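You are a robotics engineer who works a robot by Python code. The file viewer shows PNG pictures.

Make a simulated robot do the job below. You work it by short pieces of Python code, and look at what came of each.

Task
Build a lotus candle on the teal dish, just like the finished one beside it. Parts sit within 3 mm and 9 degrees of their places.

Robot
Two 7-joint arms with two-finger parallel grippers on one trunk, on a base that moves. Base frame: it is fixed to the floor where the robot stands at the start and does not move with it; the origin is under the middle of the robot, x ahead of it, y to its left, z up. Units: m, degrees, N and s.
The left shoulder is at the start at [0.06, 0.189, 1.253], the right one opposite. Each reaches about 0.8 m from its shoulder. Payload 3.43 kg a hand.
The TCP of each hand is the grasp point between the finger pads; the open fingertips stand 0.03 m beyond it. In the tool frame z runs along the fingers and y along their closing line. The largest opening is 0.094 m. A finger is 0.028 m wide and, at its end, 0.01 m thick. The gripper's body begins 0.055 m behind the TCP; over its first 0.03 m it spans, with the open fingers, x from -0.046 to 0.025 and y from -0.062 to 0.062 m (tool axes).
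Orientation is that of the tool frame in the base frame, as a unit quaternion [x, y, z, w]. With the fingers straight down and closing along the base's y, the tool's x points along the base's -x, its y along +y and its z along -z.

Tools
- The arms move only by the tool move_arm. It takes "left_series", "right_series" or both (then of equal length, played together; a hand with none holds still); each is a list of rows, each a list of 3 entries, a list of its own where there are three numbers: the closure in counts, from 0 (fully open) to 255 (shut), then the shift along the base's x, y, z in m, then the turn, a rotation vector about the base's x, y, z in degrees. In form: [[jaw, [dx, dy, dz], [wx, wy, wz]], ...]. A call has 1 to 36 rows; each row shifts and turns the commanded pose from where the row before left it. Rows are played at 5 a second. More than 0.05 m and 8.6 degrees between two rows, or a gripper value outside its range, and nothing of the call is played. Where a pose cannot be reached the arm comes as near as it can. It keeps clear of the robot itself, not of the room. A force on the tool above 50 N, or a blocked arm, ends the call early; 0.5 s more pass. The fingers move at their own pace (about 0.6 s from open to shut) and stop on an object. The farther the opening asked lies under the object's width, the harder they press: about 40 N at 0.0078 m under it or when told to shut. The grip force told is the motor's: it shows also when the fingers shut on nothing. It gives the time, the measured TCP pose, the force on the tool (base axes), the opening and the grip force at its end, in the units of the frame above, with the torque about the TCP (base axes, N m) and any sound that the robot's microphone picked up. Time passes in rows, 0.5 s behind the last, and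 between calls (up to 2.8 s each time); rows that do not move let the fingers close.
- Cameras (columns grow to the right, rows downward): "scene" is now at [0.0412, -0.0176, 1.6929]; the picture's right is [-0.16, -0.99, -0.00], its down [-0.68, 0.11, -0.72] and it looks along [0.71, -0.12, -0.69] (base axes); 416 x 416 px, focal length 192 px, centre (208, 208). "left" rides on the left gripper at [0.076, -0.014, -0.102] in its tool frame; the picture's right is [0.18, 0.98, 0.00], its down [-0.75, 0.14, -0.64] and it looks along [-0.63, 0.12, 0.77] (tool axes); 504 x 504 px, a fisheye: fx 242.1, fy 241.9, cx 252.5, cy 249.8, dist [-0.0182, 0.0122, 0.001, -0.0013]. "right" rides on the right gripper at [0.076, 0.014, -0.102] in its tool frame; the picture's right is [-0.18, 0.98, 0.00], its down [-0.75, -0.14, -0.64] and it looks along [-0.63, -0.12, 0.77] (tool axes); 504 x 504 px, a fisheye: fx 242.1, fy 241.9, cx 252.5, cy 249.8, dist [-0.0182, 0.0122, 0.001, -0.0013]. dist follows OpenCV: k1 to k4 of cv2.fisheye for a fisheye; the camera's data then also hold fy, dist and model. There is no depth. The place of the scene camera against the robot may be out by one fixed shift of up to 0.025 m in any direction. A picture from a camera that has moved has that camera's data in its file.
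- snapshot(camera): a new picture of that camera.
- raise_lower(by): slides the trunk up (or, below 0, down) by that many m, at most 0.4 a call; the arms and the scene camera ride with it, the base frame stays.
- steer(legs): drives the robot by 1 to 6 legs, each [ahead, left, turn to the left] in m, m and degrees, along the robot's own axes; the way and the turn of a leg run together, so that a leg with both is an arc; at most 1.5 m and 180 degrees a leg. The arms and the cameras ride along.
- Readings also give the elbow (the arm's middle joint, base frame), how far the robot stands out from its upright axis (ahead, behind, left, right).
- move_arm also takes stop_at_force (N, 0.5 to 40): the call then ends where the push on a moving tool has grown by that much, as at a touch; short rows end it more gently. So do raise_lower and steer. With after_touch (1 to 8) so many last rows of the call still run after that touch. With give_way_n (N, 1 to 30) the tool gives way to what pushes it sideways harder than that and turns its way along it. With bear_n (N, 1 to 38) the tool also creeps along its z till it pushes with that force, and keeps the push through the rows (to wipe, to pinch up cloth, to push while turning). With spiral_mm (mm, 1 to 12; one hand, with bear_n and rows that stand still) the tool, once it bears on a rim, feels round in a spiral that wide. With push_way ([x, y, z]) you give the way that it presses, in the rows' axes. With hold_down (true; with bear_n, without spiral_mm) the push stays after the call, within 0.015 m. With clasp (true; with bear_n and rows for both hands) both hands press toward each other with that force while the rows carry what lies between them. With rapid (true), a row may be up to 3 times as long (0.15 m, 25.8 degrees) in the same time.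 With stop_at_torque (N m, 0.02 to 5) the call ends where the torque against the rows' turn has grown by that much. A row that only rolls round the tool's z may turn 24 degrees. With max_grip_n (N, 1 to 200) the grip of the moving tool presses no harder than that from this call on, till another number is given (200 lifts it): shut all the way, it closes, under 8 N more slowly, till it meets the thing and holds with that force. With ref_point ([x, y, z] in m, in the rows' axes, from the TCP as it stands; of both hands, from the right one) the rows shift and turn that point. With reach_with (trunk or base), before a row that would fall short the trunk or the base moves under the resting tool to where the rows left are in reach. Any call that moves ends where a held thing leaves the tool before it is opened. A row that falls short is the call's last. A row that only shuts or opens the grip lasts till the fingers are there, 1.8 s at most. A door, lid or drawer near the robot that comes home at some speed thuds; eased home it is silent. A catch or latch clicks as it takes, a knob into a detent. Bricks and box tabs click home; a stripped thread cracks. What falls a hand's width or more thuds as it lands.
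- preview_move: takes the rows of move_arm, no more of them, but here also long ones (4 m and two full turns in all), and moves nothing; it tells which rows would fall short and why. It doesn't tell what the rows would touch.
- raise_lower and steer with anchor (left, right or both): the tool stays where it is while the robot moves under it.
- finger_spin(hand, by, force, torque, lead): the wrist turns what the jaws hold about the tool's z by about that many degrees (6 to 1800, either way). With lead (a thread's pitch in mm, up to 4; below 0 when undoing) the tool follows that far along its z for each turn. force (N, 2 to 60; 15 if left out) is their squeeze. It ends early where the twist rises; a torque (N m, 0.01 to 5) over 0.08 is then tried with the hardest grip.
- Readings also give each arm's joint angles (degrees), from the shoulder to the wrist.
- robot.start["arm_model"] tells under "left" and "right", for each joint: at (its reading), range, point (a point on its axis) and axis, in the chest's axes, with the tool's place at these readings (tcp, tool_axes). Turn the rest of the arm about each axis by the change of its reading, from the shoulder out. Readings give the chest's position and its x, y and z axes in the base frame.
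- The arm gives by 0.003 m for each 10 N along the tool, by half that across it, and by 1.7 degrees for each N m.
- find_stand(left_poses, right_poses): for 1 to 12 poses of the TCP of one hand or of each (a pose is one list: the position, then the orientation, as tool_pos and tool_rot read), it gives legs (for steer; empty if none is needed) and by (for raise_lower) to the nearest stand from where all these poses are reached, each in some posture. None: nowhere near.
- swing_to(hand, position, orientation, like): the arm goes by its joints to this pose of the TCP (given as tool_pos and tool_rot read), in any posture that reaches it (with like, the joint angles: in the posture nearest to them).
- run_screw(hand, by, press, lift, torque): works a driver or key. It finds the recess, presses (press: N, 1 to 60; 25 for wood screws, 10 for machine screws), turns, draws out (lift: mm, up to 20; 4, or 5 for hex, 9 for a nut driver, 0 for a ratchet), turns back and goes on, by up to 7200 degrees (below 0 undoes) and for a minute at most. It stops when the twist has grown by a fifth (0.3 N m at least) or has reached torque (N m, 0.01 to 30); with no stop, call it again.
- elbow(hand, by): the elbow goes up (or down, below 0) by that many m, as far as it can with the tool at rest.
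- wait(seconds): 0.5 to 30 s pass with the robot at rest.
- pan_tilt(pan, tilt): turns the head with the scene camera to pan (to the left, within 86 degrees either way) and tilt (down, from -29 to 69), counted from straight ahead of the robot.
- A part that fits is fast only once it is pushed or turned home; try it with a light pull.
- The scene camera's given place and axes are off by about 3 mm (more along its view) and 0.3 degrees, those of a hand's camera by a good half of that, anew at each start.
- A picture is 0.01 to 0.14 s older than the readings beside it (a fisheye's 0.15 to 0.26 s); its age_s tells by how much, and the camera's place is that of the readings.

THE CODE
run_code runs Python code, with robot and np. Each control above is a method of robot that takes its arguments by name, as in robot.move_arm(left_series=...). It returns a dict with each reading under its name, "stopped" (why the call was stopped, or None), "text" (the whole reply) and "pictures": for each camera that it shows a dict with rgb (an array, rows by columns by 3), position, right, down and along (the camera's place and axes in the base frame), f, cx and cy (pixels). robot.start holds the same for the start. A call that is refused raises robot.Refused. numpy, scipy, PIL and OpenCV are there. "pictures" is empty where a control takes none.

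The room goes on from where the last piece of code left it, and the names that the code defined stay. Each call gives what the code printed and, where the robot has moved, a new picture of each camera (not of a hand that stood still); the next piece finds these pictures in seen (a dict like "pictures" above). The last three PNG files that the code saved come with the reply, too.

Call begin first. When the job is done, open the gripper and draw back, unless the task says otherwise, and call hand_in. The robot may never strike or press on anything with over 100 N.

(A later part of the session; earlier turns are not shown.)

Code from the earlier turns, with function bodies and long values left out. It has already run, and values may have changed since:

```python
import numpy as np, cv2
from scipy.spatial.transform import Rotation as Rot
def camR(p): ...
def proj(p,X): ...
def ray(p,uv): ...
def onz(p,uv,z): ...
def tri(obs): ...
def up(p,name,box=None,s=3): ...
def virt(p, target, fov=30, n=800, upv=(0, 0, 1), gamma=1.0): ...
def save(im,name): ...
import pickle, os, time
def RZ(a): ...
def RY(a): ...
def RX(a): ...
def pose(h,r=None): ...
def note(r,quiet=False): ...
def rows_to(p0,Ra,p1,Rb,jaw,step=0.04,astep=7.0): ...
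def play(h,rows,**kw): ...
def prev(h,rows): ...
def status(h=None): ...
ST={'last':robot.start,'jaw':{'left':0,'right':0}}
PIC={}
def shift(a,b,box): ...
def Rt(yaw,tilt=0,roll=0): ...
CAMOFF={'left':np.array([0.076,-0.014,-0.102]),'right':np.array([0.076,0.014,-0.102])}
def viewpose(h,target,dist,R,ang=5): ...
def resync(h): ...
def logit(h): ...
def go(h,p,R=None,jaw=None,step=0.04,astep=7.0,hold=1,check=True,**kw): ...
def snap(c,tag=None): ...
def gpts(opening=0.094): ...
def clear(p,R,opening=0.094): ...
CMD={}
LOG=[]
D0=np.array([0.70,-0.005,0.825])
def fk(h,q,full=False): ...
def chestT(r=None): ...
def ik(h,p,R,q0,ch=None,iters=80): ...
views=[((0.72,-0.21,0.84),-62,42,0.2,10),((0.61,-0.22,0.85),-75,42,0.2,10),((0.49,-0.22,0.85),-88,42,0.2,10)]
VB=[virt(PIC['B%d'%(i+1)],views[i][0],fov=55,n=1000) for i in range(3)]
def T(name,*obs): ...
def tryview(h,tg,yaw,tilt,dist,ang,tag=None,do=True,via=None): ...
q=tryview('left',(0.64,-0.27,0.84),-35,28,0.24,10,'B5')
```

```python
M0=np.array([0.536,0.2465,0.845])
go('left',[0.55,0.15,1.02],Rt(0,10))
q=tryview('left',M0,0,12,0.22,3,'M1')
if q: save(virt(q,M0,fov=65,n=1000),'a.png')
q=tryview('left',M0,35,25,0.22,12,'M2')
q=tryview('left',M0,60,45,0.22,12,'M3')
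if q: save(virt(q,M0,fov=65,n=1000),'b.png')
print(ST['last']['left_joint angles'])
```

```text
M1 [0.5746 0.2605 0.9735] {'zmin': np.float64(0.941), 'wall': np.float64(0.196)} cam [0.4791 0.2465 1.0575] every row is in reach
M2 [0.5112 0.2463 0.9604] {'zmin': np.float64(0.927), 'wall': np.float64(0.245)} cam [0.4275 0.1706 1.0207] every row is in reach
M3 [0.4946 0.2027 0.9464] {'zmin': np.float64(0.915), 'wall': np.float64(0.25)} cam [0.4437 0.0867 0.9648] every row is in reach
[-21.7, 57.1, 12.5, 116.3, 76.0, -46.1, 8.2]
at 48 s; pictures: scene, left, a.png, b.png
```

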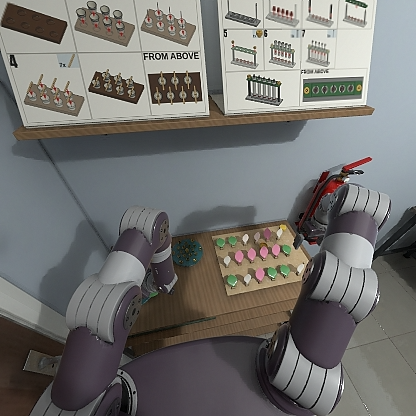

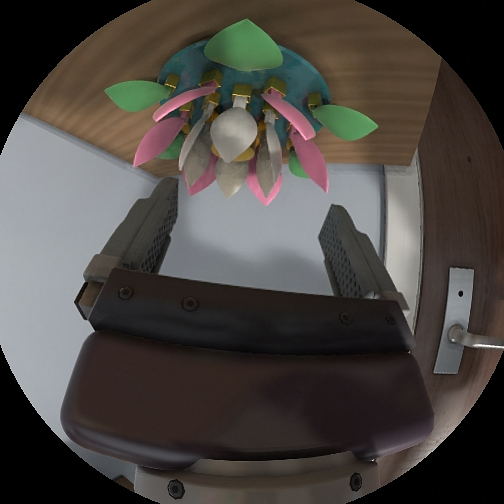

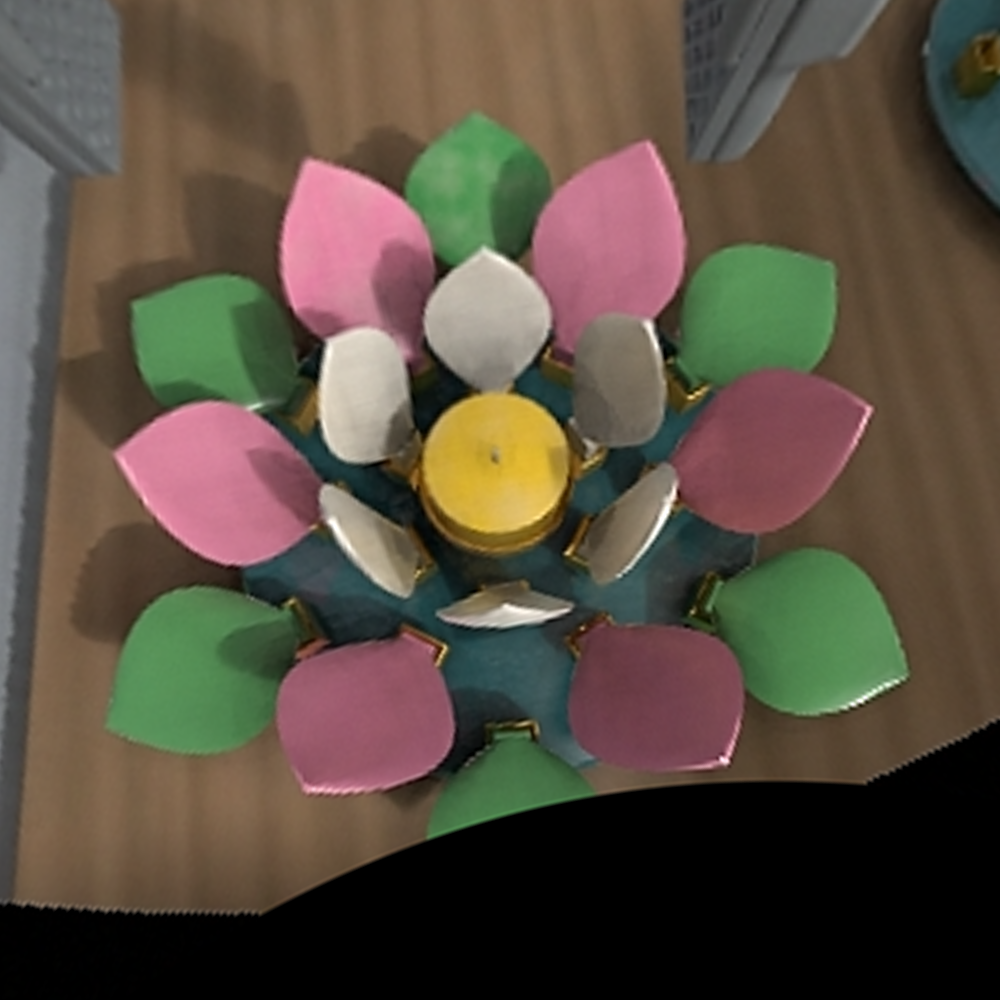

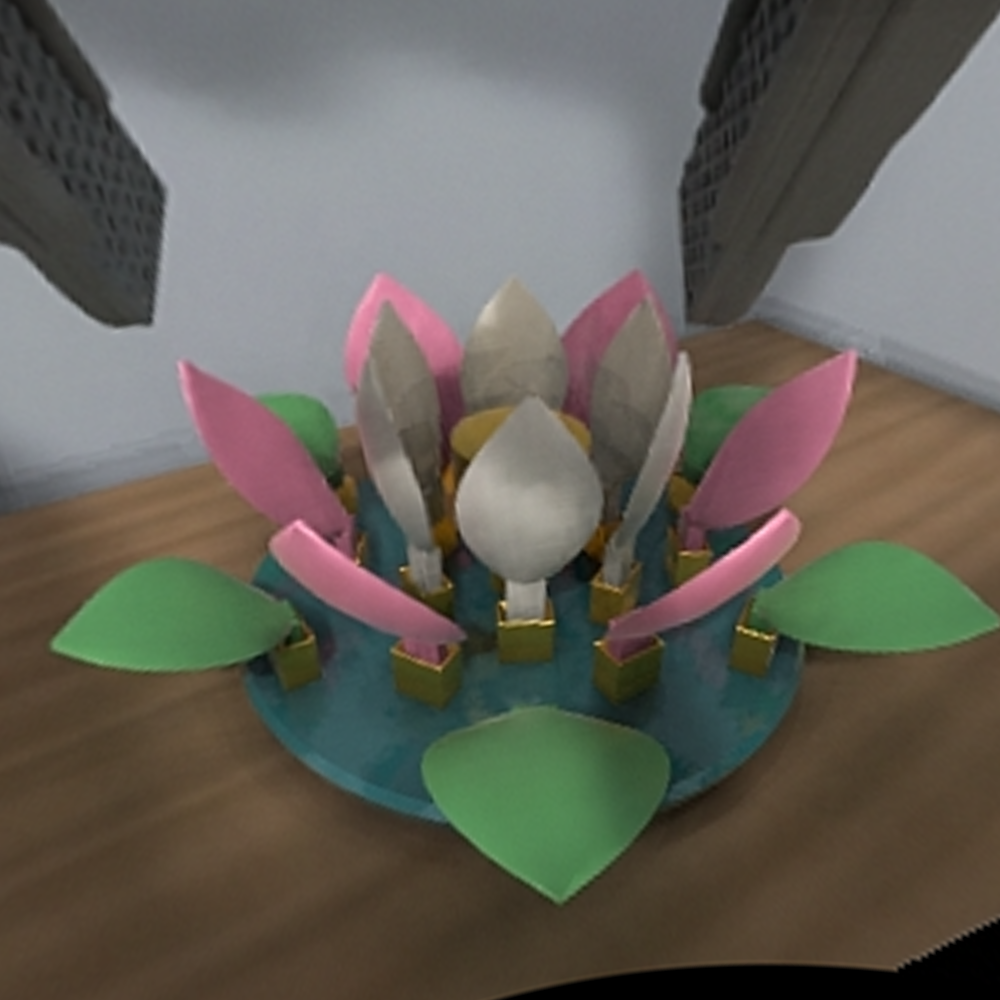

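```python
go('left',[0.51,0.24,1.0],Rt(20,10))
go('left',[0.47,0.27,1.06],Rt(0,0))
print(ST['last']['left_joint angles'])
q=tryview('right',(0.50,-0.47,0.83),0,5,0.24,5,'R3')
q=tryview('right',(0.66,-0.47,0.83),0,18,0.25,8,'R4')
if q: save(virt(q,(0.68,-0.47,0.83),fov=75,n=1000),'a.png')
q=tryview('right',(0.66,-0.28,0.83),0,15,0.24,5,'R5')
q=tryview('right',(0.50,-0.28,0.83),0,5,0.24,5,'R6')
q=tryview('right',(0.60,-0.1,0.83),30,15,0.24,5,'R7')
q=tryview('right',(0.70,0.0,0.825),20,20,0.19,5,'R8')
if q: save(virt(q,D0,fov=60,n=1000),'b.png')
q=tryview('right',(0.70,0.0,0.825),65,30,0.185,8,'R9')
if q: save(virt(q,D0,fov=60,n=1000),'c.png')
print(ST['last']['right_joint angles'])
```

```text
Traceback (most recent call last):
  File "code21", line 3, in <module>
    go('left',[0.47,0.27,1.06],Rt(0,0))
    ~~^^^^^^^^^^^^^^^^^^^^^^^^^^^^^^^^^
RuntimeError: preview: left hand would fall short: row 1, 2, 3, 4 (row 1: joint 5 at its end (1 is at the shoulder); short by 0.004 m and 1.0 degrees; another posture of the arm reaches the last pose; with reach_with the robot looks for a place from which the rows are in reach)
at 52 s; pictures: scene, left
```

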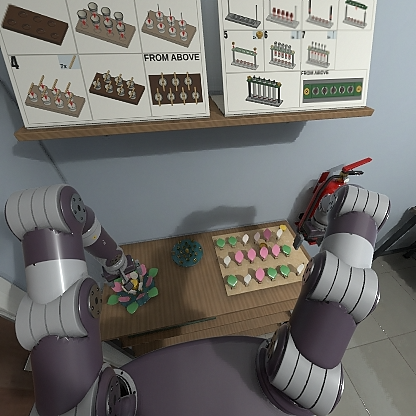

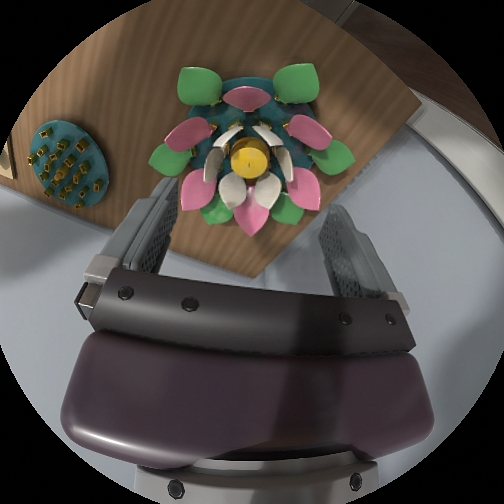

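```python
print(ST['last']['left_joint angles'])
snap('left','M4')
go('left',[0.50,0.24,1.12],Rt(20,20))
print(ST['last']['left_joint angles'])
def swing(h,p,R,like=None):
    kw={} if like is None else dict(like=[float(a) for a in like])
    r=note(robot.swing_to(hand=h,position=[float(a) for a in p],orientation=Rot.from_matrix(R).as_quat().tolist(),**kw))
    if r.get('stopped'): resync(h)
    else: CMD[h]=[np.array(p,float),R.copy()]
    ST['ep']=ST.get('ep',0)+1; logit(h); return r
qq,e=ik('left',[0.49,0.27,1.12],Rt(0,0),[7,31,20,94,0,34,-7]); print(qq,e)
r=swing('left',[0.49,0.27,1.12],Rt(0,0),qq)
print(r['text'])
```

```text
[6.7, 51.0, -13.1, 130.4, 129.7, -2.9, -116.5]
[5.4, 28.4, -14.4, 140.3, 142.0, -7.9, -128.3]
[ 13.0956  16.1144  19.7519 106.3411   0.0053  37.7536 -13.0978] 5.415662956239783e-06
clock: 56.3
left_tool_pos: [0.49, 0.2703, 1.1185]
left_tool_rot: [0.001, 1.0, 0.002, -0.001]
left_contact_force: [-1.1, -0.6, -1.2]
left_wrist_torque: [0.0, -0.04, 0.04]
left_grip_width: 0.0941
left_grip_force: 0.0
left_joint angles: [13.1, 39.0, -27.4, 130.9, -0.3, 37.5, -13.0]
left_elbow: [0.2982, 0.2229, 1.5177]
right_tool_pos: [0.5154, -0.5019, 1.0495]
right_tool_rot: [0.0, 1.0, 0.001, -0.001]
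right_contact_force: [-0.6, 0.9, -1.6]
right_wrist_torque: [-0.03, -0.02, -0.01]
right_grip_width: 0.094
right_grip_force: 0.1
right_joint angles: [39.9, 45.5, 11.4, 75.9, 0.0, 47.3, -39.9]
right_elbow: [0.3406, -0.359, 1.4155]
trunk travel left (down, up): [-0.817, 0.173]
robot x, y, heading: [0.0776, -0.0015, -0.3]
stands out: [0.49, 0.235, 0.332, 0.564]
chest position: [0.0818, -0.0009, 1.2453]
chest axes: [[1.0, 0.0, -0.0018], [0.0, 1.0, 0.0007], [0.0018, -0.0007, 1.0]]
head pan, tilt: [-9.3, 43.8]
at 56 s; pictures: scene, left
```

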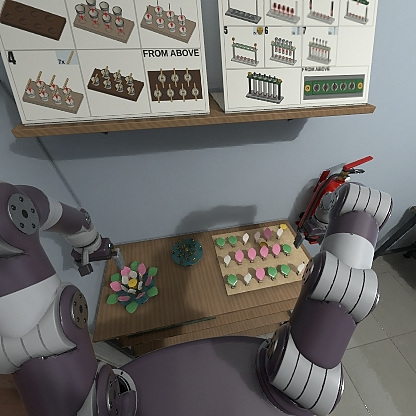

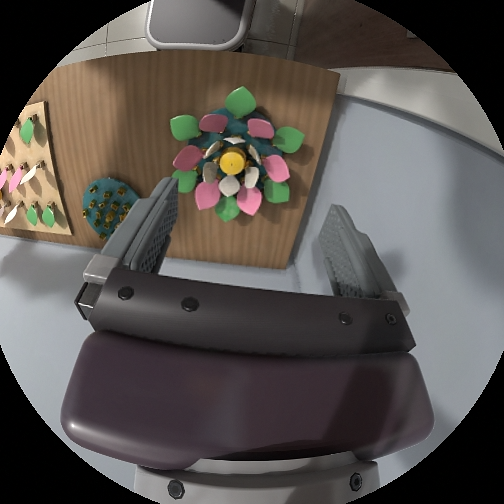

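```python
go('left',[0.50,0.29,1.08],Rt(0,0)); print(ST['last']['left_joint angles'])
CMD['right'][0]+=np.array([-0.004,-0.001,0])
q=tryview('right',(0.50,-0.47,0.83),0,5,0.24,5,'R3')
q=tryview('right',(0.66,-0.47,0.83),0,18,0.25,8,'R4')
if q: save(virt(q,(0.68,-0.47,0.83),fov=75,n=1000),'a.png')
q=tryview('right',(0.66,-0.28,0.83),0,15,0.24,5,'R5')
q=tryview('right',(0.50,-0.28,0.83),0,5,0.24,5,'R6')
q=tryview('right',(0.60,-0.1,0.83),30,15,0.24,5,'R7')
q=tryview('right',(0.70,0.0,0.825),20,20,0.19,5,'R8')
if q: save(virt(q,D0,fov=60,n=1000),'b.png')
q=tryview('right',(0.70,0.0,0.825),65,30,0.185,8,'R9')
if q: save(virt(q,D0,fov=60,n=1000),'c.png')
print(ST['last']['right_joint angles'])
for l in LOG[5:]:
    p,R=fk(l['h'],l['q']); C=np.array(l['cax']).T
    p=C@p+l['chest']; R=C@R
    print(l['h'],((p-l['cmd'][0])*1e3).round(1),((l['meas'][0]-l['cmd'][0])*1e3).round(1),Rot.from_matrix(l['meas'][1]@l['cmd'][1].T).as_rotvec(degrees=True).round(2),l['chest'])
```

```text
[15.6, 45.7, -24.4, 127.4, -0.3, 31.4, -15.5]
R3 [ 0.5429 -0.484   0.9714] {'zmin': np.float64(0.94), 'wall': np.float64(0.257)} cam [ 0.4583 -0.47    1.0664] every row is in reach
R4 [ 0.6542 -0.484   0.9812] {'zmin': np.float64(0.948), 'wall': np.float64(0.16)} cam [ 0.5504 -0.47    1.0547] every row is in reach
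  go: off by 5.1 mm 0.3 deg [ 0.6572 -0.488   0.982 ]
R5 [ 0.6777 -0.294   0.9767] {'zmin': np.float64(0.944), 'wall': np.float64(0.124)} cam [ 0.5779 -0.28    1.0555] every row is in reach
R6 [ 0.5429 -0.294   0.9714] {'zmin': np.float64(0.94), 'wall': np.float64(0.247)} cam [ 0.4583 -0.28    1.0664] every row is in reach
R7 [ 0.6224 -0.1033  0.9767] {'zmin': np.float64(0.944), 'wall': np.float64(0.146)} cam [ 0.5289 -0.141   1.0555] every row is in reach
R8 [ 0.7292 -0.0043  0.9273] {'zmin': np.float64(0.894), 'wall': np.float64(0.048)} cam [ 0.6245 -0.0275  0.9972] every row is in reach
R9 [ 0.7139 -0.0033  0.9204] {'zmin': np.float64(0.887), 'wall': np.float64(0.043)} cam [ 0.6519 -0.1032  0.9708] every row is in reach
[-9.9, 76.2, 16.6, 37.5, 40.7, 38.6, -85.0]
right [-5.3 -2.7  1.9] [-4.8 -2.5  0.1] [0.11 0.11 0.  ] [0.0833, -0.0017, 1.2514]
left [-2.4 -0.1  5.1] [-1.3 -1.8  3.1] [-0.12 -0.02 -0.04] [0.0828, -0.0012, 1.2529]
left [-0.8 -0.5  4.6] [-0.3  0.   1.8] [-0.08 -0.06 -0.03] [0.0826, -0.0032, 1.2531]
left [-3.2  4.2 -0.7] [-3.   3.2 -3.2] [0.02 0.09 0.2 ] [0.0832, -0.0023, 1.2549]
left [-2.7 -0.4  1.8] [-1.4 -0.3  1.5] [ 0.06 -0.21  0.16] [0.0818, -0.0028, 1.2546]
left [-2.7 -1.6  0.6] [-1.5 -1.5  0.3] [-0.08 -0.14 -0.12] [0.0818, -0.0031, 1.2546]
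left [-1.9 -2.2  1.3] [-0.7 -2.9  0.7] [-0.08  0.1  -0.18] [0.0819, -0.0033, 1.2546]
left [1.7 1.5 1.4] [1.7 0.3 1.4] [ 0.  -0.1  0. ] [0.0835, -0.0016, 1.255]
left [2.7 3.3 1.9] [3.8 2.3 1.1] [ 0.01 -0.17 -0.11] [0.0835, -0.0014, 1.255]
left [-2.7  2.3 -0.7] [ 0.3  1.  -0.2] [ 0.14 -0.14  0.06] [0.0818, -0.0001, 1.2621]
left [-2.3 -1.2  0.5] [-1.5 -1.1 -0.8] [0.04 0.07 0.05] [0.082, -0.0026, 1.2553]
left [-0.7  0.4  0.8] [-0.6  0.1  0.5] [-0.02 -0.02  0.11] [0.0825, -0.0008, 1.2565]
left [1.8 0.4 0.6] [ 2.4 -0.5  0.7] [-0.08  0.11  0.22] [0.0826, -0.0011, 1.2565]
left [-1.4  0.8 -1.1] [ 0.   0.3 -1.5] [ 0.23  0.11 -0.11] [0.0818, -0.0009, 1.2453]
left [-0.3 -0.5  1.7] [ 0.5 -1.4  1.4] [ 0.23  0.   -0.11] [0.0819, -0.0014, 1.2533]
right [0.7 1.7 3.7] [ 1.8 -0.1  2.3] [-0.23  0.19 -0.01] [0.0823, -0.0002, 1.253]
right [ 0.9 -2.3  1.5] [ 3.  -4.   0.8] [-0.19  0.05 -0.26] [0.0825, -0.0002, 1.253]
right [4.3 1.  0.8] [4.8 0.3 1.1] [-0.21  0.05 -0.14] [0.0824, 0.0007, 1.2525]
right [0.6 1.1 2.3] [2.6 0.6 1.4] [-0.34 -0.16 -0.13] [0.0825, 0.0004, 1.2525]
right [-1.3 -0.4  2.3] [ 0.5 -1.3  1.3] [-0.18 -0.03 -0.21] [0.0823, 0.0011, 1.2525]
right [-0.5 -0.8  2.9] [ 1.  -1.4  1.7] [-0.07 -0.24 -0.14] [0.0821, 0.001, 1.2527]
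right [2.2 1.  1.4] [4.  1.1 0.9] [-0.22 -0.09 -0.07] [0.0821, 0.0008, 1.2527]
at 70 s; pictures: scene, right, left, a.png, b.png, c.png
```

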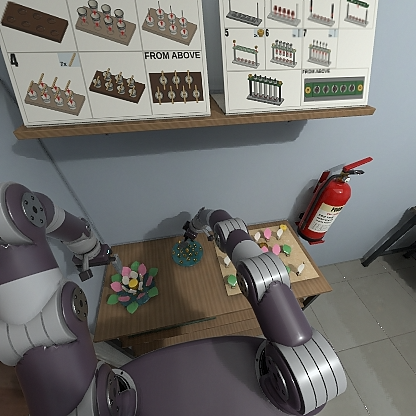

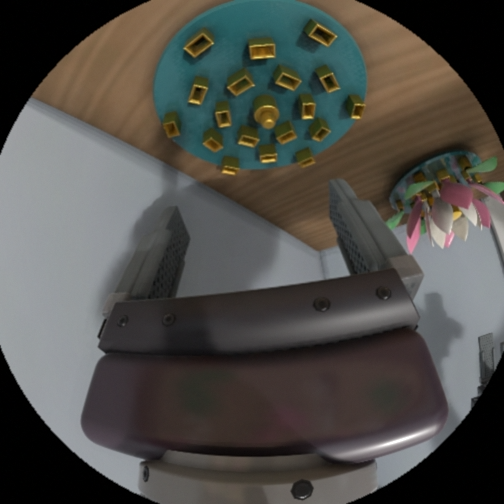

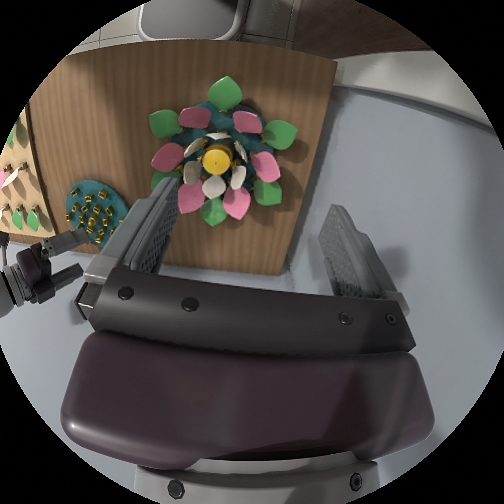

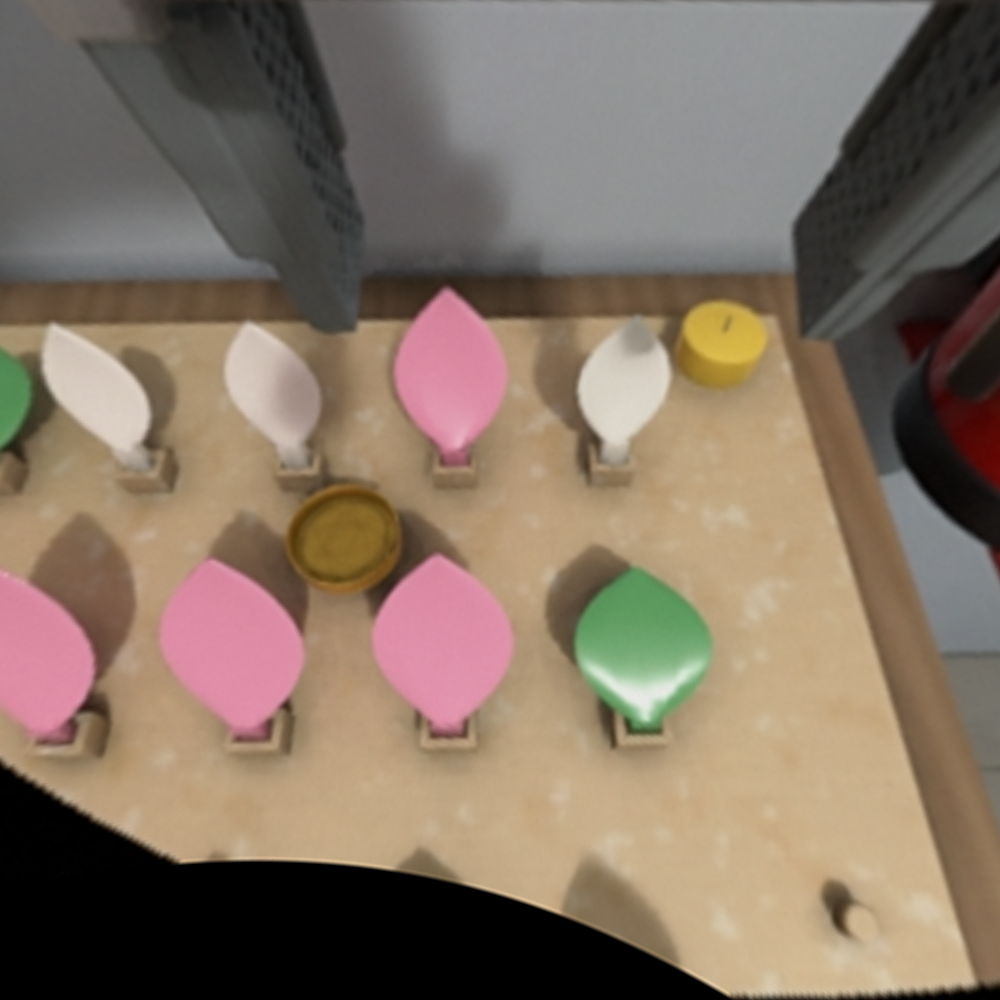

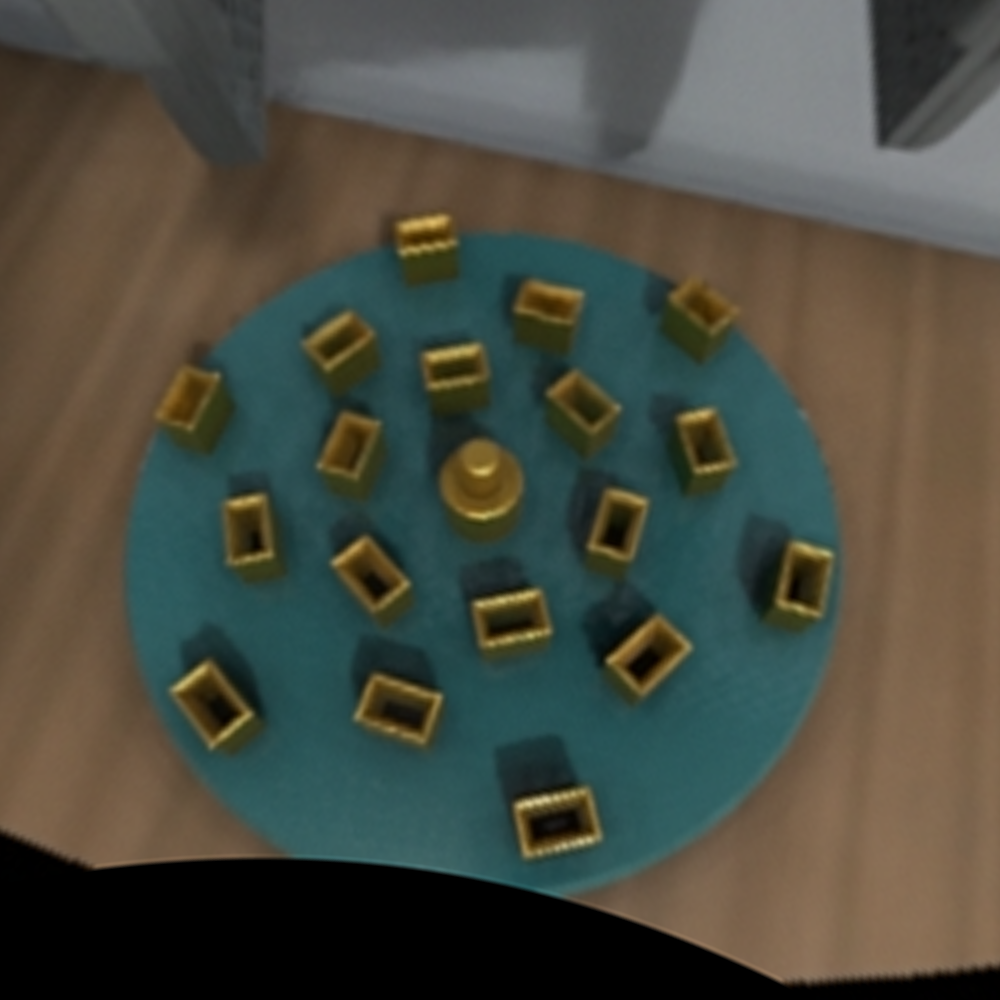

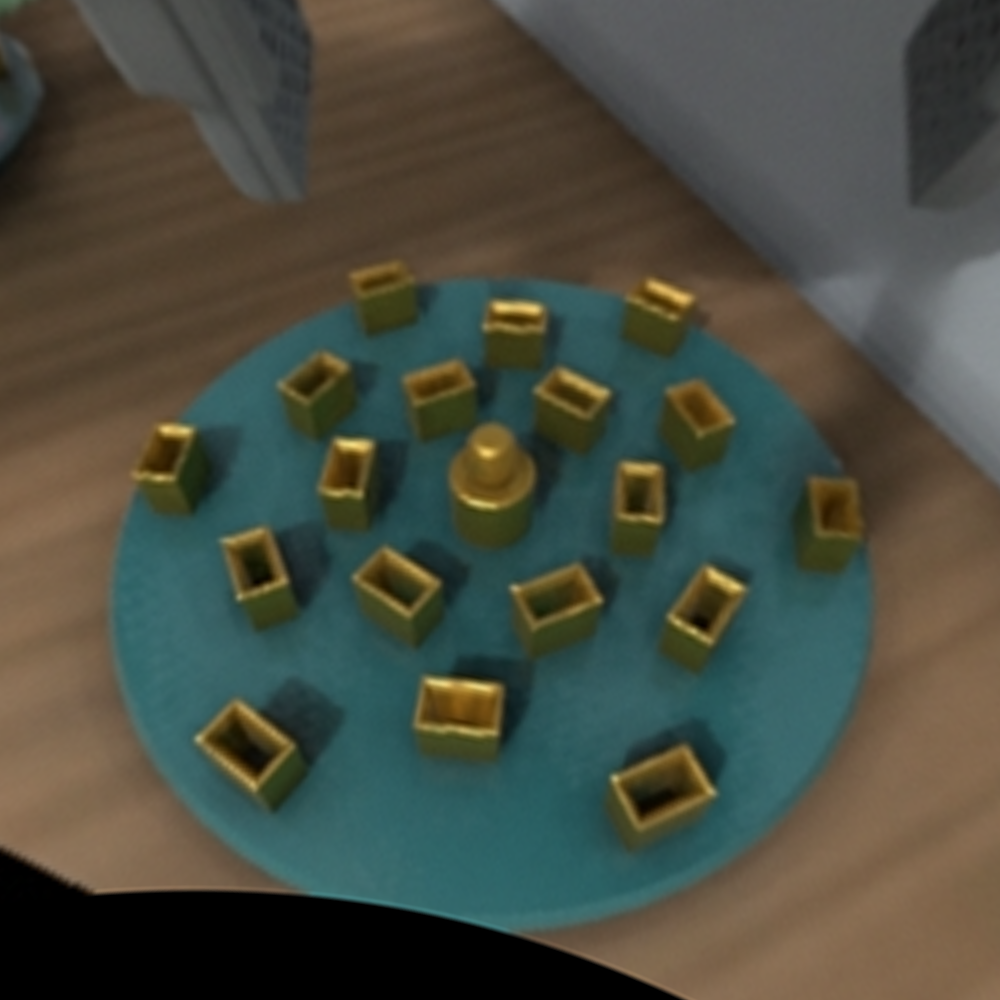

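```python
src5 = r'''
from scipy.optimize import least_squares
from scipy.ndimage import map_coordinates, gaussian_filter, gaussian_filter1d
from scipy.interpolate import PchipInterpolator, CubicSpline
from scipy.spatial import ConvexHull
def mkmask(h):
    m=np.zeros((504,504),np.uint8); cv2.circle(m,(252,250),266,1,-1)
    if h=='left': poly=[(70,275),(95,245),(140,195),(162,172),(184,172),(184,225),(170,268),(325,280),(314,235),(327,199),(346,199),(385,245),(412,290),(504,300),(504,504),(0,504),(0,290)]
    else: poly=[(95,300),(125,255),(150,215),(170,200),(186,205),(196,245),(185,290),(340,268),(325,235),(324,178),(348,174),(385,205),(428,258),(504,270),(504,504),(0,504),(0,320)]
    cv2.fillPoly(m,[np.array(poly,np.int32)],0); m[:3]=0; m[:,:3]=0; m[:,-3:]=0
    return m
GM={h:mkmask(h) for h in('left','right')}
def SE(v):
    T=np.eye(4); T[:3,:3]=Rot.from_rotvec(v[3:6]).as_matrix(); T[:3,3]=v[:3]; return T
def TT(p,R):
    T=np.eye(4); T[:3,:3]=R; T[:3,3]=p; return T
def ap(T,X): return np.asarray(X)@T[:3,:3].T+T[:3,3]
def withpose(p,T):
    q=dict(p); q['position']=T[:3,3]; q['right'],q['down'],q['along']=T[:3,0],T[:3,1],T[:3,2]; return q
def camT(p): return TT(p['position'],Rot.from_matrix(camR(p).T).as_matrix())
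def feat(p,kind):
    key='F'+kind
    if key not in p:
        im=p['rgb'].astype(np.float32); R,G,B=im[...,0],im[...,1],im[...,2]
        p[key]={'brass':R-B+0.5*(G-B),'g':G-R,'p':(B-G)+0.5*(R-G),'w':B-0.5*R+0*G,'lum':(R+G+B)/3,'y':(R+G)/2-B}[kind]
    return p[key]
def findedge(p,kind,uv,n,rng=3.0,mask=None,thr=3.0):
    # uv: predicted points, n: outward normals; the feature falls outward
    F=feat(p,kind); s=np.arange(-rng-1.5,rng+1.51,0.25); tg=np.c_[-n[:,1],n[:,0]]
    prof=0
    for o in(-0.7,0,0.7):
        P=uv[:,None,:]+s[None,:,None]*n[:,None,:]+o*tg[:,None,:]
        prof=prof+map_coordinates(F,[P[...,1],P[...,0]],order=1,mode='nearest')/3
    g=-gaussian_filter1d(prof,2.5,axis=1,order=1)*4
    w=np.exp(-0.5*(s/(rng*1.2))**2)*(np.abs(s)<=rng); i=np.argmax(g*w,1); ar=np.arange(len(uv))
    for k in range(4):
        i=np.clip(i,1,len(s)-2); i=i+(g[ar,i+1]>g[ar,i])*1-(g[ar,i-1]>g[ar,i])*1
    i=np.clip(i,1,len(s)-2); a,b,c=g[ar,i-1],g[ar,i],g[ar,i+1]
    d=s[i]+0.25*np.clip(0.5*(a-c)/(a-2*b+c-1e-9),-1,1)
    ok=(b>thr)&(np.abs(d)<=rng)
    ui=np.round(uv).astype(int); ins=(ui>=0).all(1)&(ui<504).all(1); ok&=ins
    if mask is not None: ok&=mask[np.clip(ui[:,1],0,503),np.clip(ui[:,0],0,503)]>0
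    return uv+d[:,None]*n,ok,b
SOCK=[(k,j) for k in range(3) for j in range(6)]
def sockT(d,k,j):
    a=d['phi']+60*j+(0 if k==1 else 30); r=d['r'][k]
    return TT([d['c'][0]+r*np.cos(np.radians(a)),d['c'][1]+r*np.sin(np.radians(a)),d['z']],RZ(a))
BOX=np.array([[sx,sy,sz] for sz in(0,-1) for sx,sy in((-.5,-.5),(.5,-.5),(.5,.5),(-.5,.5))])
def boxsil(p,T,dims,nper=3):
    X=ap(T,BOX*dims); uv=proj(p,X); hv=ConvexHull(uv).vertices; U=[];N=[]
    for a,b in zip(hv,np.roll(hv,-1)):
        e=uv[b]-uv[a]; L=np.linalg.norm(e)
        if L<4: continue
        m=int(np.clip((L-3)/2.5,1,nper+2))
        for t in (np.linspace(1.8/L,1-1.8/L,m) if m>1 else [0.5]):
            U.append(BOX[a]*(1-t)+BOX[b]*t); N.append([e[1]/L,-e[0]/L])
    return np.array(U).reshape(-1,3),np.array(N).reshape(-1,2)
def draw(q,X,col=(255,0,0),closed=False,r=None):
    uv=proj(q,X)
    if r is None: cv2.polylines(q['rgb'],[np.round(uv*16).astype(np.int32)],closed,col,1,cv2.LINE_AA,4)
    else:
        for u in uv: cv2.circle(q['rgb'],tuple(np.round(u*16).astype(int).tolist()),int(r*16),col,-1,cv2.LINE_AA,4)
def drawbox(q,T,dims,col=(255,0,0),full=True):
    X=ap(T,BOX*dims); draw(q,X[:4],col,True)
    if full:
        for i in range(4): draw(q,X[[i,i+4]],col)
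'''
open('lib5.py','w').write(src5); exec(src5)
DISH=dict(c=np.array([0.701,-0.0006]),phi=0.,r=np.array([0.032,0.0527,0.0735]),z=0.8222,dims=np.array([0.0095,0.0145,0.014]))
ims=[]
for t in('D3','R9'):
    q=virt(PIC[t],D0,fov=60,n=800)
    for k,j in SOCK: drawbox(q,sockT(DISH,k,j),DISH['dims'])
    ims.append(q['rgb'])
save(np.hstack(ims),'a.png')
save(np.hstack([PIC['D3']['rgb']*(0.4+0.6*GM['left'][...,None]),PIC['R9']['rgb']*(0.4+0.6*GM['right'][...,None])]).astype(np.uint8),'b.png')
```

```text
at 70 s; pictures: a.png, b.png
```

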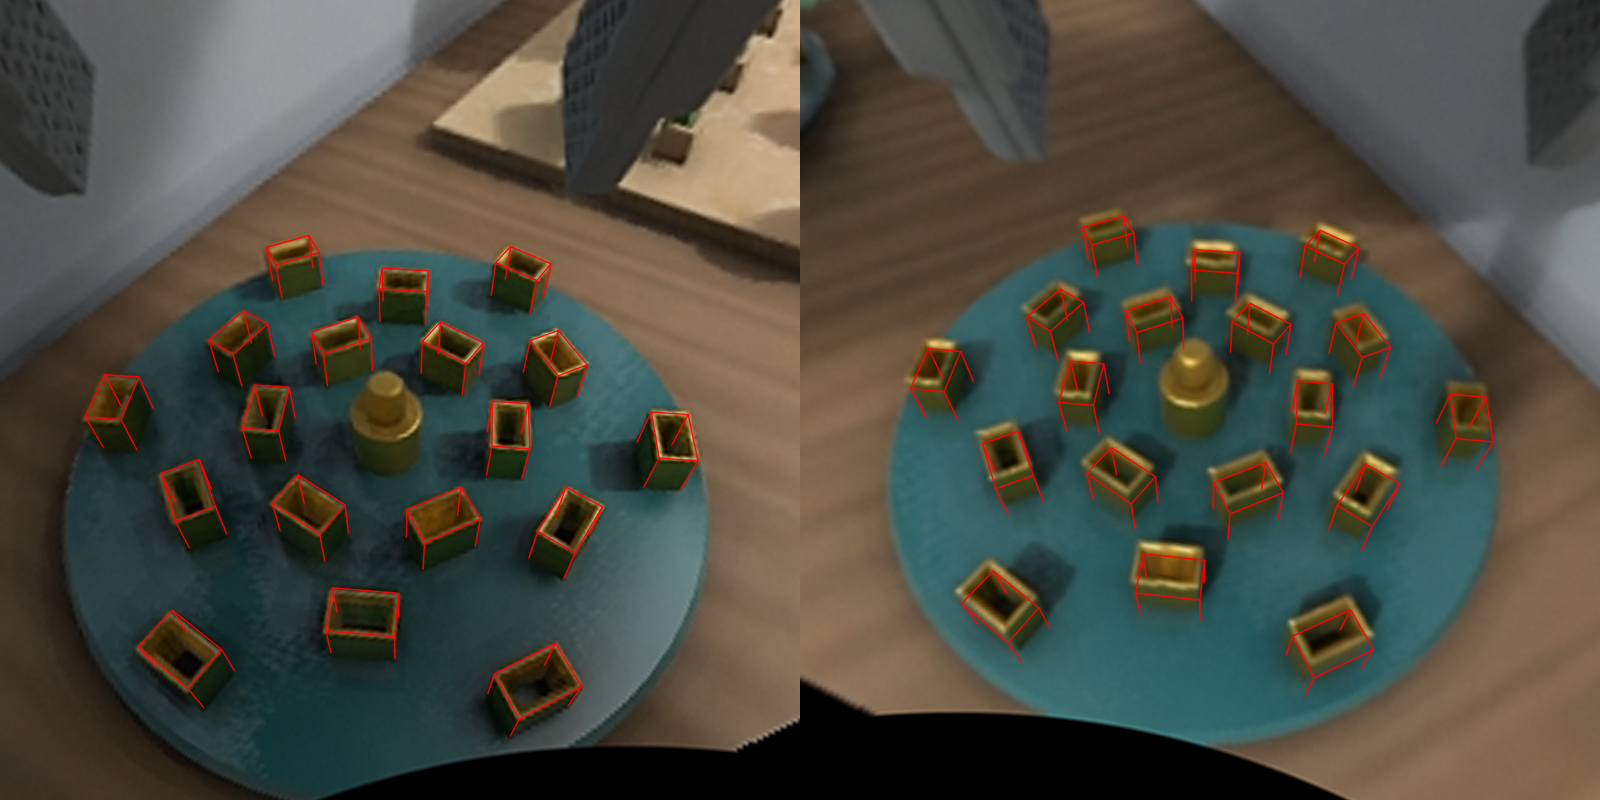

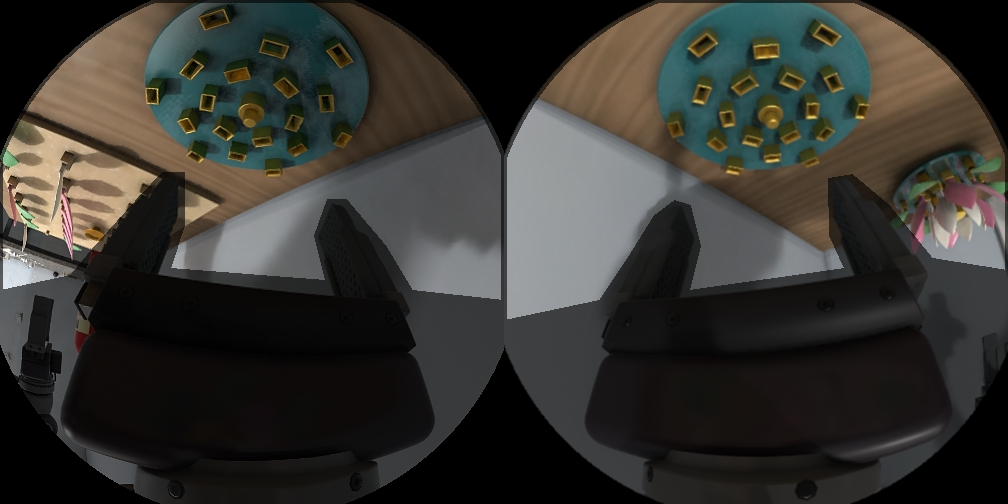

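```python
src6 = r'''
SK=np.array([0,0.08,0.18,0.32,0.48,0.64,0.8,0.92,1.0])
TH=0.0025
def blade(sh,s):
    # sh: th0, dth (rad), L, 7 half widths ; gives centre (x,z), half width, angle from upright
    th0,dth,L=sh[:3]; s=np.asarray(s,float); th=th0+dth*s
    x=L*(np.cos(th0)-np.cos(th))/dth; z=L*(np.sin(th)-np.sin(th0))/dth
    w=CubicSpline(SK,np.r_[0.0045,sh[3:10],0.0008])(s)
    return x,z,w,th
def bladepts(sh,s,side,face):
    x,z,w,th=blade(sh,s)
    return np.c_[x+face*TH/2*np.cos(th),side*w,z-face*TH/2*np.sin(th)]
def outline(sh,n=30,face=0):
    s=np.linspace(0,1,n); return np.vstack([bladepts(sh,s,1,face),bladepts(sh,s[::-1],-1,face)])
def petalsil(p,T,sh,n=18,smin=0.1):
    s=np.linspace(smin,0.97,n); S=[];SD=[];FC=[];N=[];G=[]
    for side in(1,-1):
        u=proj(p,ap(T,bladepts(sh,s,side,0))); t=proj(p,ap(T,bladepts(sh,s+0.01,side,0)))-proj(p,ap(T,bladepts(sh,s-0.01,side,0)))
        t/=np.linalg.norm(t,axis=1,keepdims=True); nn=np.c_[t[:,1],-t[:,0]]
        c=proj(p,ap(T,bladepts(sh,s,-side,0))); dd=((u-c)*nn).sum(1); nn*=np.sign(dd)[:,None]
        f=np.sign(((proj(p,ap(T,bladepts(sh,s,side,1)))-u)*nn).sum(1))
        S.append(s);SD.append(np.full(n,side));FC.append(f);N.append(nn);G.append(np.abs(dd)>2.0)
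    return np.concatenate(S),np.concatenate(SD),np.concatenate(FC),np.vstack(N),np.concatenate(G)
def petT(v): return TT(v[:3],Rot.from_euler('ZYX',v[3:6]).as_matrix())
def occluded(p,X,polys):
    # polys: list of 3D outlines; a point is hidden where it falls into a nearer outline
    uv=proj(p,X); d=np.linalg.norm(X-p['position'],axis=1); o=np.zeros(len(X),bool)
    for Y,u,dy in polys:
        if (uv.max(0)<u.min(0)-3).any() or (uv.min(0)>u.max(0)+3).any(): continue
        for i in range(len(X)):
            if dy<d[i]+0.004 and cv2.pointPolygonTest(u,(float(uv[i,0]),float(uv[i,1])),True)>-2.5: o[i]=True
    return o
def mkpoly(p,Y): return (Y,proj(p,Y).astype(np.float32),np.linalg.norm(Y.mean(0)-p['position']))
def gn(Pm,blocks,free,iters=5,verbose=False):
    # blocks: (fn(Pm)->res, keys, robust scale or None)
    idx={};n=0
    for k in free: idx[k]=n; n+=len(Pm[k])
    for it in range(iters):
        H=np.zeros((n,n)); g=np.zeros(n); cost=0
        for fn,keys,rob in blocks:
            r=fn(Pm)
            if len(r)==0: continue
            w=np.ones(len(r)) if rob is None else 1/(1+(r/rob)**2)
            cost+=(w*r*r).sum(); J=[];I=[]
            for k in keys:
                if k not in idx: continue
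                for j in range(len(Pm[k])):
                    o=Pm[k][j]; Pm[k][j]=o+1e-6; J.append((fn(Pm)-r)/1e-6); Pm[k][j]=o; I.append(idx[k]+j)
            if not J: continue
            J=np.array(J).T; H[np.ix_(I,I)]+=J.T@(J*w[:,None]); g[I]+=J.T@(w*r)
        H+=1e-3*np.eye(n); dx=-np.linalg.solve(H,g)
        for k in free: Pm[k]+=dx[idx[k]:idx[k]+len(Pm[k])]
        if verbose: print(' cost',round(cost,1))
    C=np.linalg.inv(H)
    return {k:np.sqrt(np.diag(C))[idx[k]:idx[k]+len(Pm[k])] for k in free}
'''
open('lib6.py','w').write(src6); exec(src6)
prof=np.array([0.42,0.70,0.95,0.99,0.84,0.52,0.24])
SH={'g':np.r_[np.radians(80),np.radians(-20),0.055,0.021*prof],'p':np.r_[np.radians(44),np.radians(-20),0.068,0.020*prof],'w':np.r_[np.radians(24),np.radians(-20),0.062,0.016*prof]}
COL=['gwpggw','wppppg','ggwwpw']
def gridxy(r,c): return np.array([0.4765,-0.1965])+RZ(1.8)[:2,:2]@np.array([0.1075*r,-0.068*c])
ZR={'g':0.823,'p':0.826,'w':0.830}
INST={}
for r in range(3):
    for c in range(6):
        k=COL[r][c]; INST['b%d%d'%(r,c)]=[k,np.r_[gridxy(r,c),ZR[k],np.radians(1.8),0,0]]
MOD=dict(c=np.array([0.536,0.2465]),phi=32.5,r=DISH['r'],z=0.8222)
for k,j in SOCK:
    T=sockT(MOD,k,j); col='wpg'[k]; INST['m%d%d'%(k,j)]=[col,np.r_[T[:2,3],ZR[col]+0.003,np.arctan2(T[1,0],T[0,0]),0,0]]
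def overlay(p,tg,fov,n=800,inst=None,pre=''):
    q=virt(p,tg,fov=fov,n=n)
    for nm,(col,v) in (inst or INST).items():
        if nm.startswith(pre) and np.dot(v[:3]-q['position'],q['along'])>0.05: draw(q,ap(petT(v),outline(SH[col])),(255,0,0),True)
    return q['rgb']
save(np.hstack([overlay(PIC['B2'],(0.61,-0.22,0.85),70),overlay(PIC['R1'],(0.6,-0.39,0.84),95)]),'a.png')
save(np.hstack([overlay(PIC['M3'],M0,65),overlay(PIC['M1'],M0,65)]),'b.png')
```

```text
at 70 s; pictures: a.png, b.png
```

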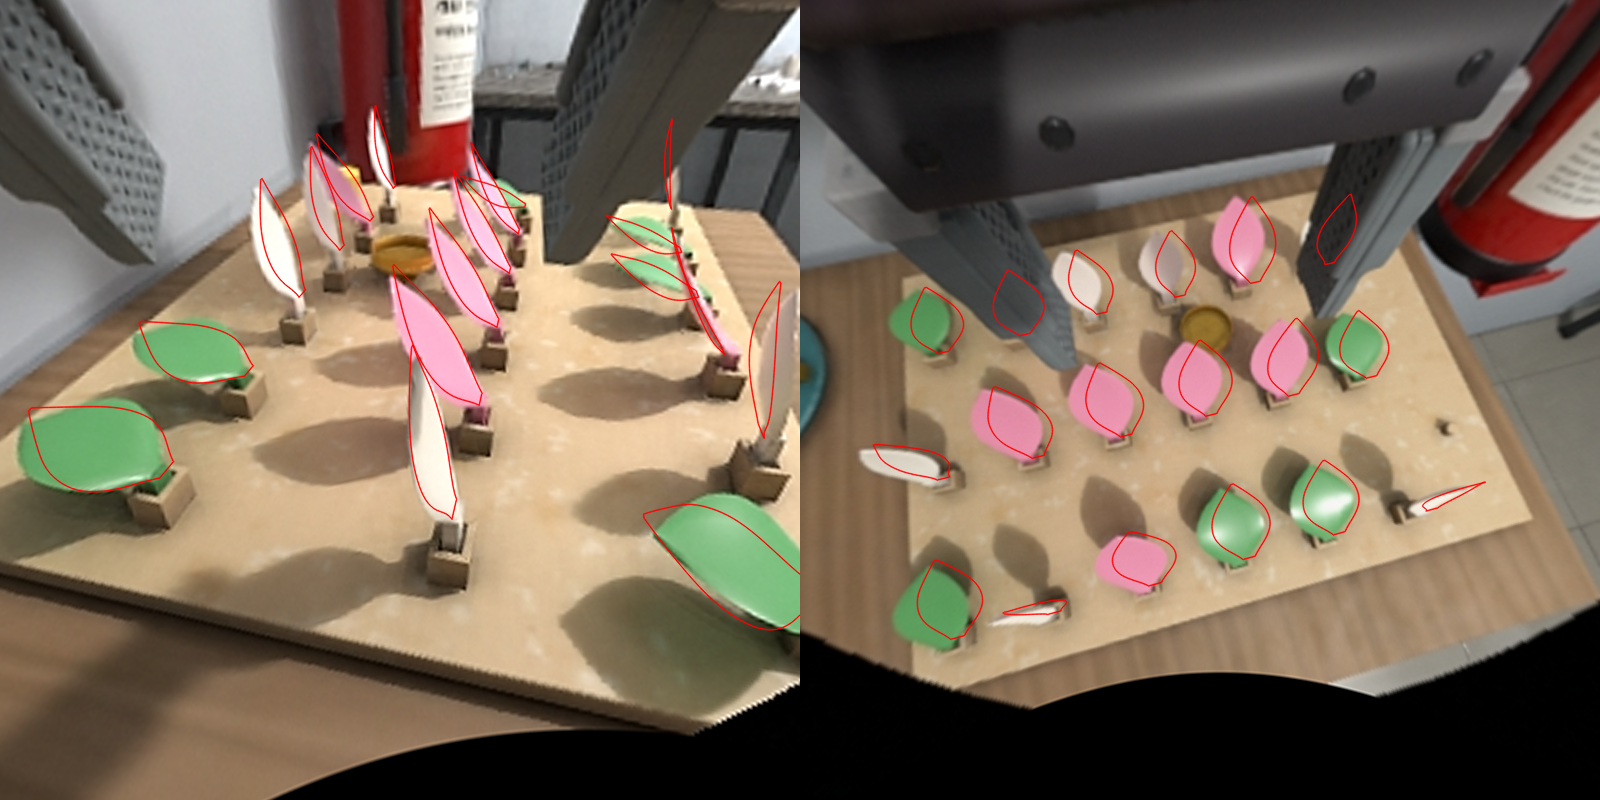

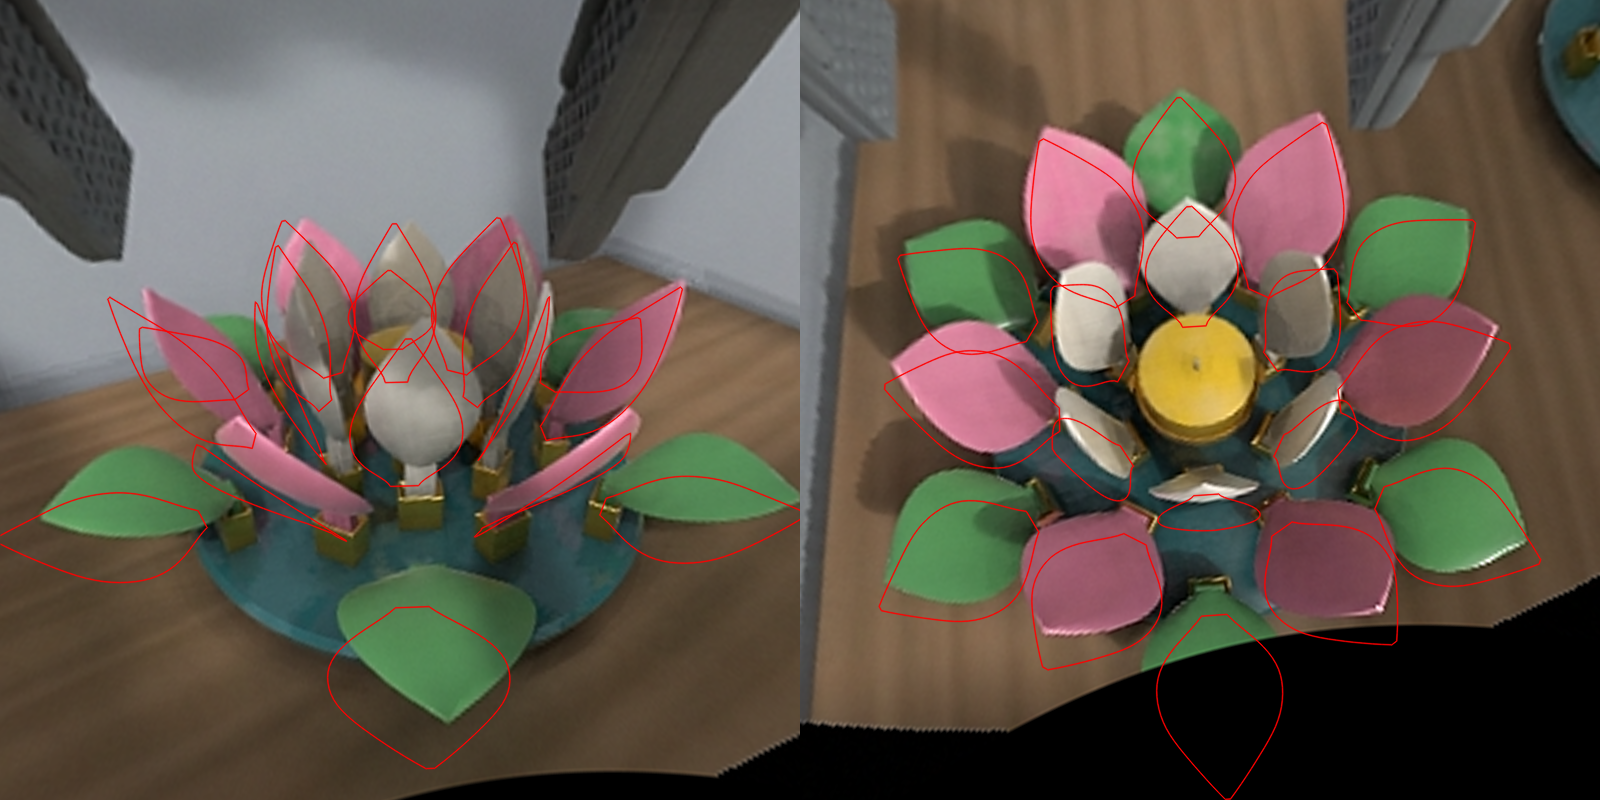

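```python
VM1=virt(PIC['M1'],M0,fov=65,n=1000); VM3=virt(PIC['M3'],M0,fov=65,n=1000)
print(tri([(VM1,(651,141)),(VM3,(853,352))]),tri([(VM1,(308,158)),(VM3,(639,270))]),tri([(VM1,(871,409)),(VM3,(790,512))]))
print(tri([(VM1,(871,409)),(VM3,(853,352))]),tri([(VM1,(651,141)),(VM3,(639,270))]),tri([(VM1,(308,158)),(VM3,(380,274))]),tri([(VM1,(115,455)),(VM3,(182,362))]))
print(tri([(VM1,(495,466)),(VM3,(521,436))]))
```

```text
(array([0.6186, 0.206 , 0.8865]), [array([-0.9,  1.5]), array([ 1.5, -0.8])]) (array([0.6175, 0.2934, 0.8853]), [array([ 0.6, -1.5]), array([-1.1,  0.5])]) (array([0.545 , 0.1601, 0.8874]), [array([ 0.1, -0.2]), array([-0.3,  0.1])])
(array([0.5438, 0.1646, 0.9116]), [array([ 34.2, -37.1]), array([-59.8,  24.6])]) (array([0.5733, 0.2219, 0.9204]), [array([-32.8,  82.3]), array([ 57.9, -45.4])]) (array([0.5488, 0.2836, 0.9194]), [array([ -2.8, 187.7]), array([ 91.7, -82.8])]) (array([0.5046, 0.3327, 0.8792]), [array([ 10.2, 150.3]), array([ 97.8, -51.6])])
(array([0.5417, 0.2471, 0.8629]), [array([ 1.7, -4.4]), array([-4.4,  1.3])])
at 70 s; pictures: none, as the robot has not moved
```

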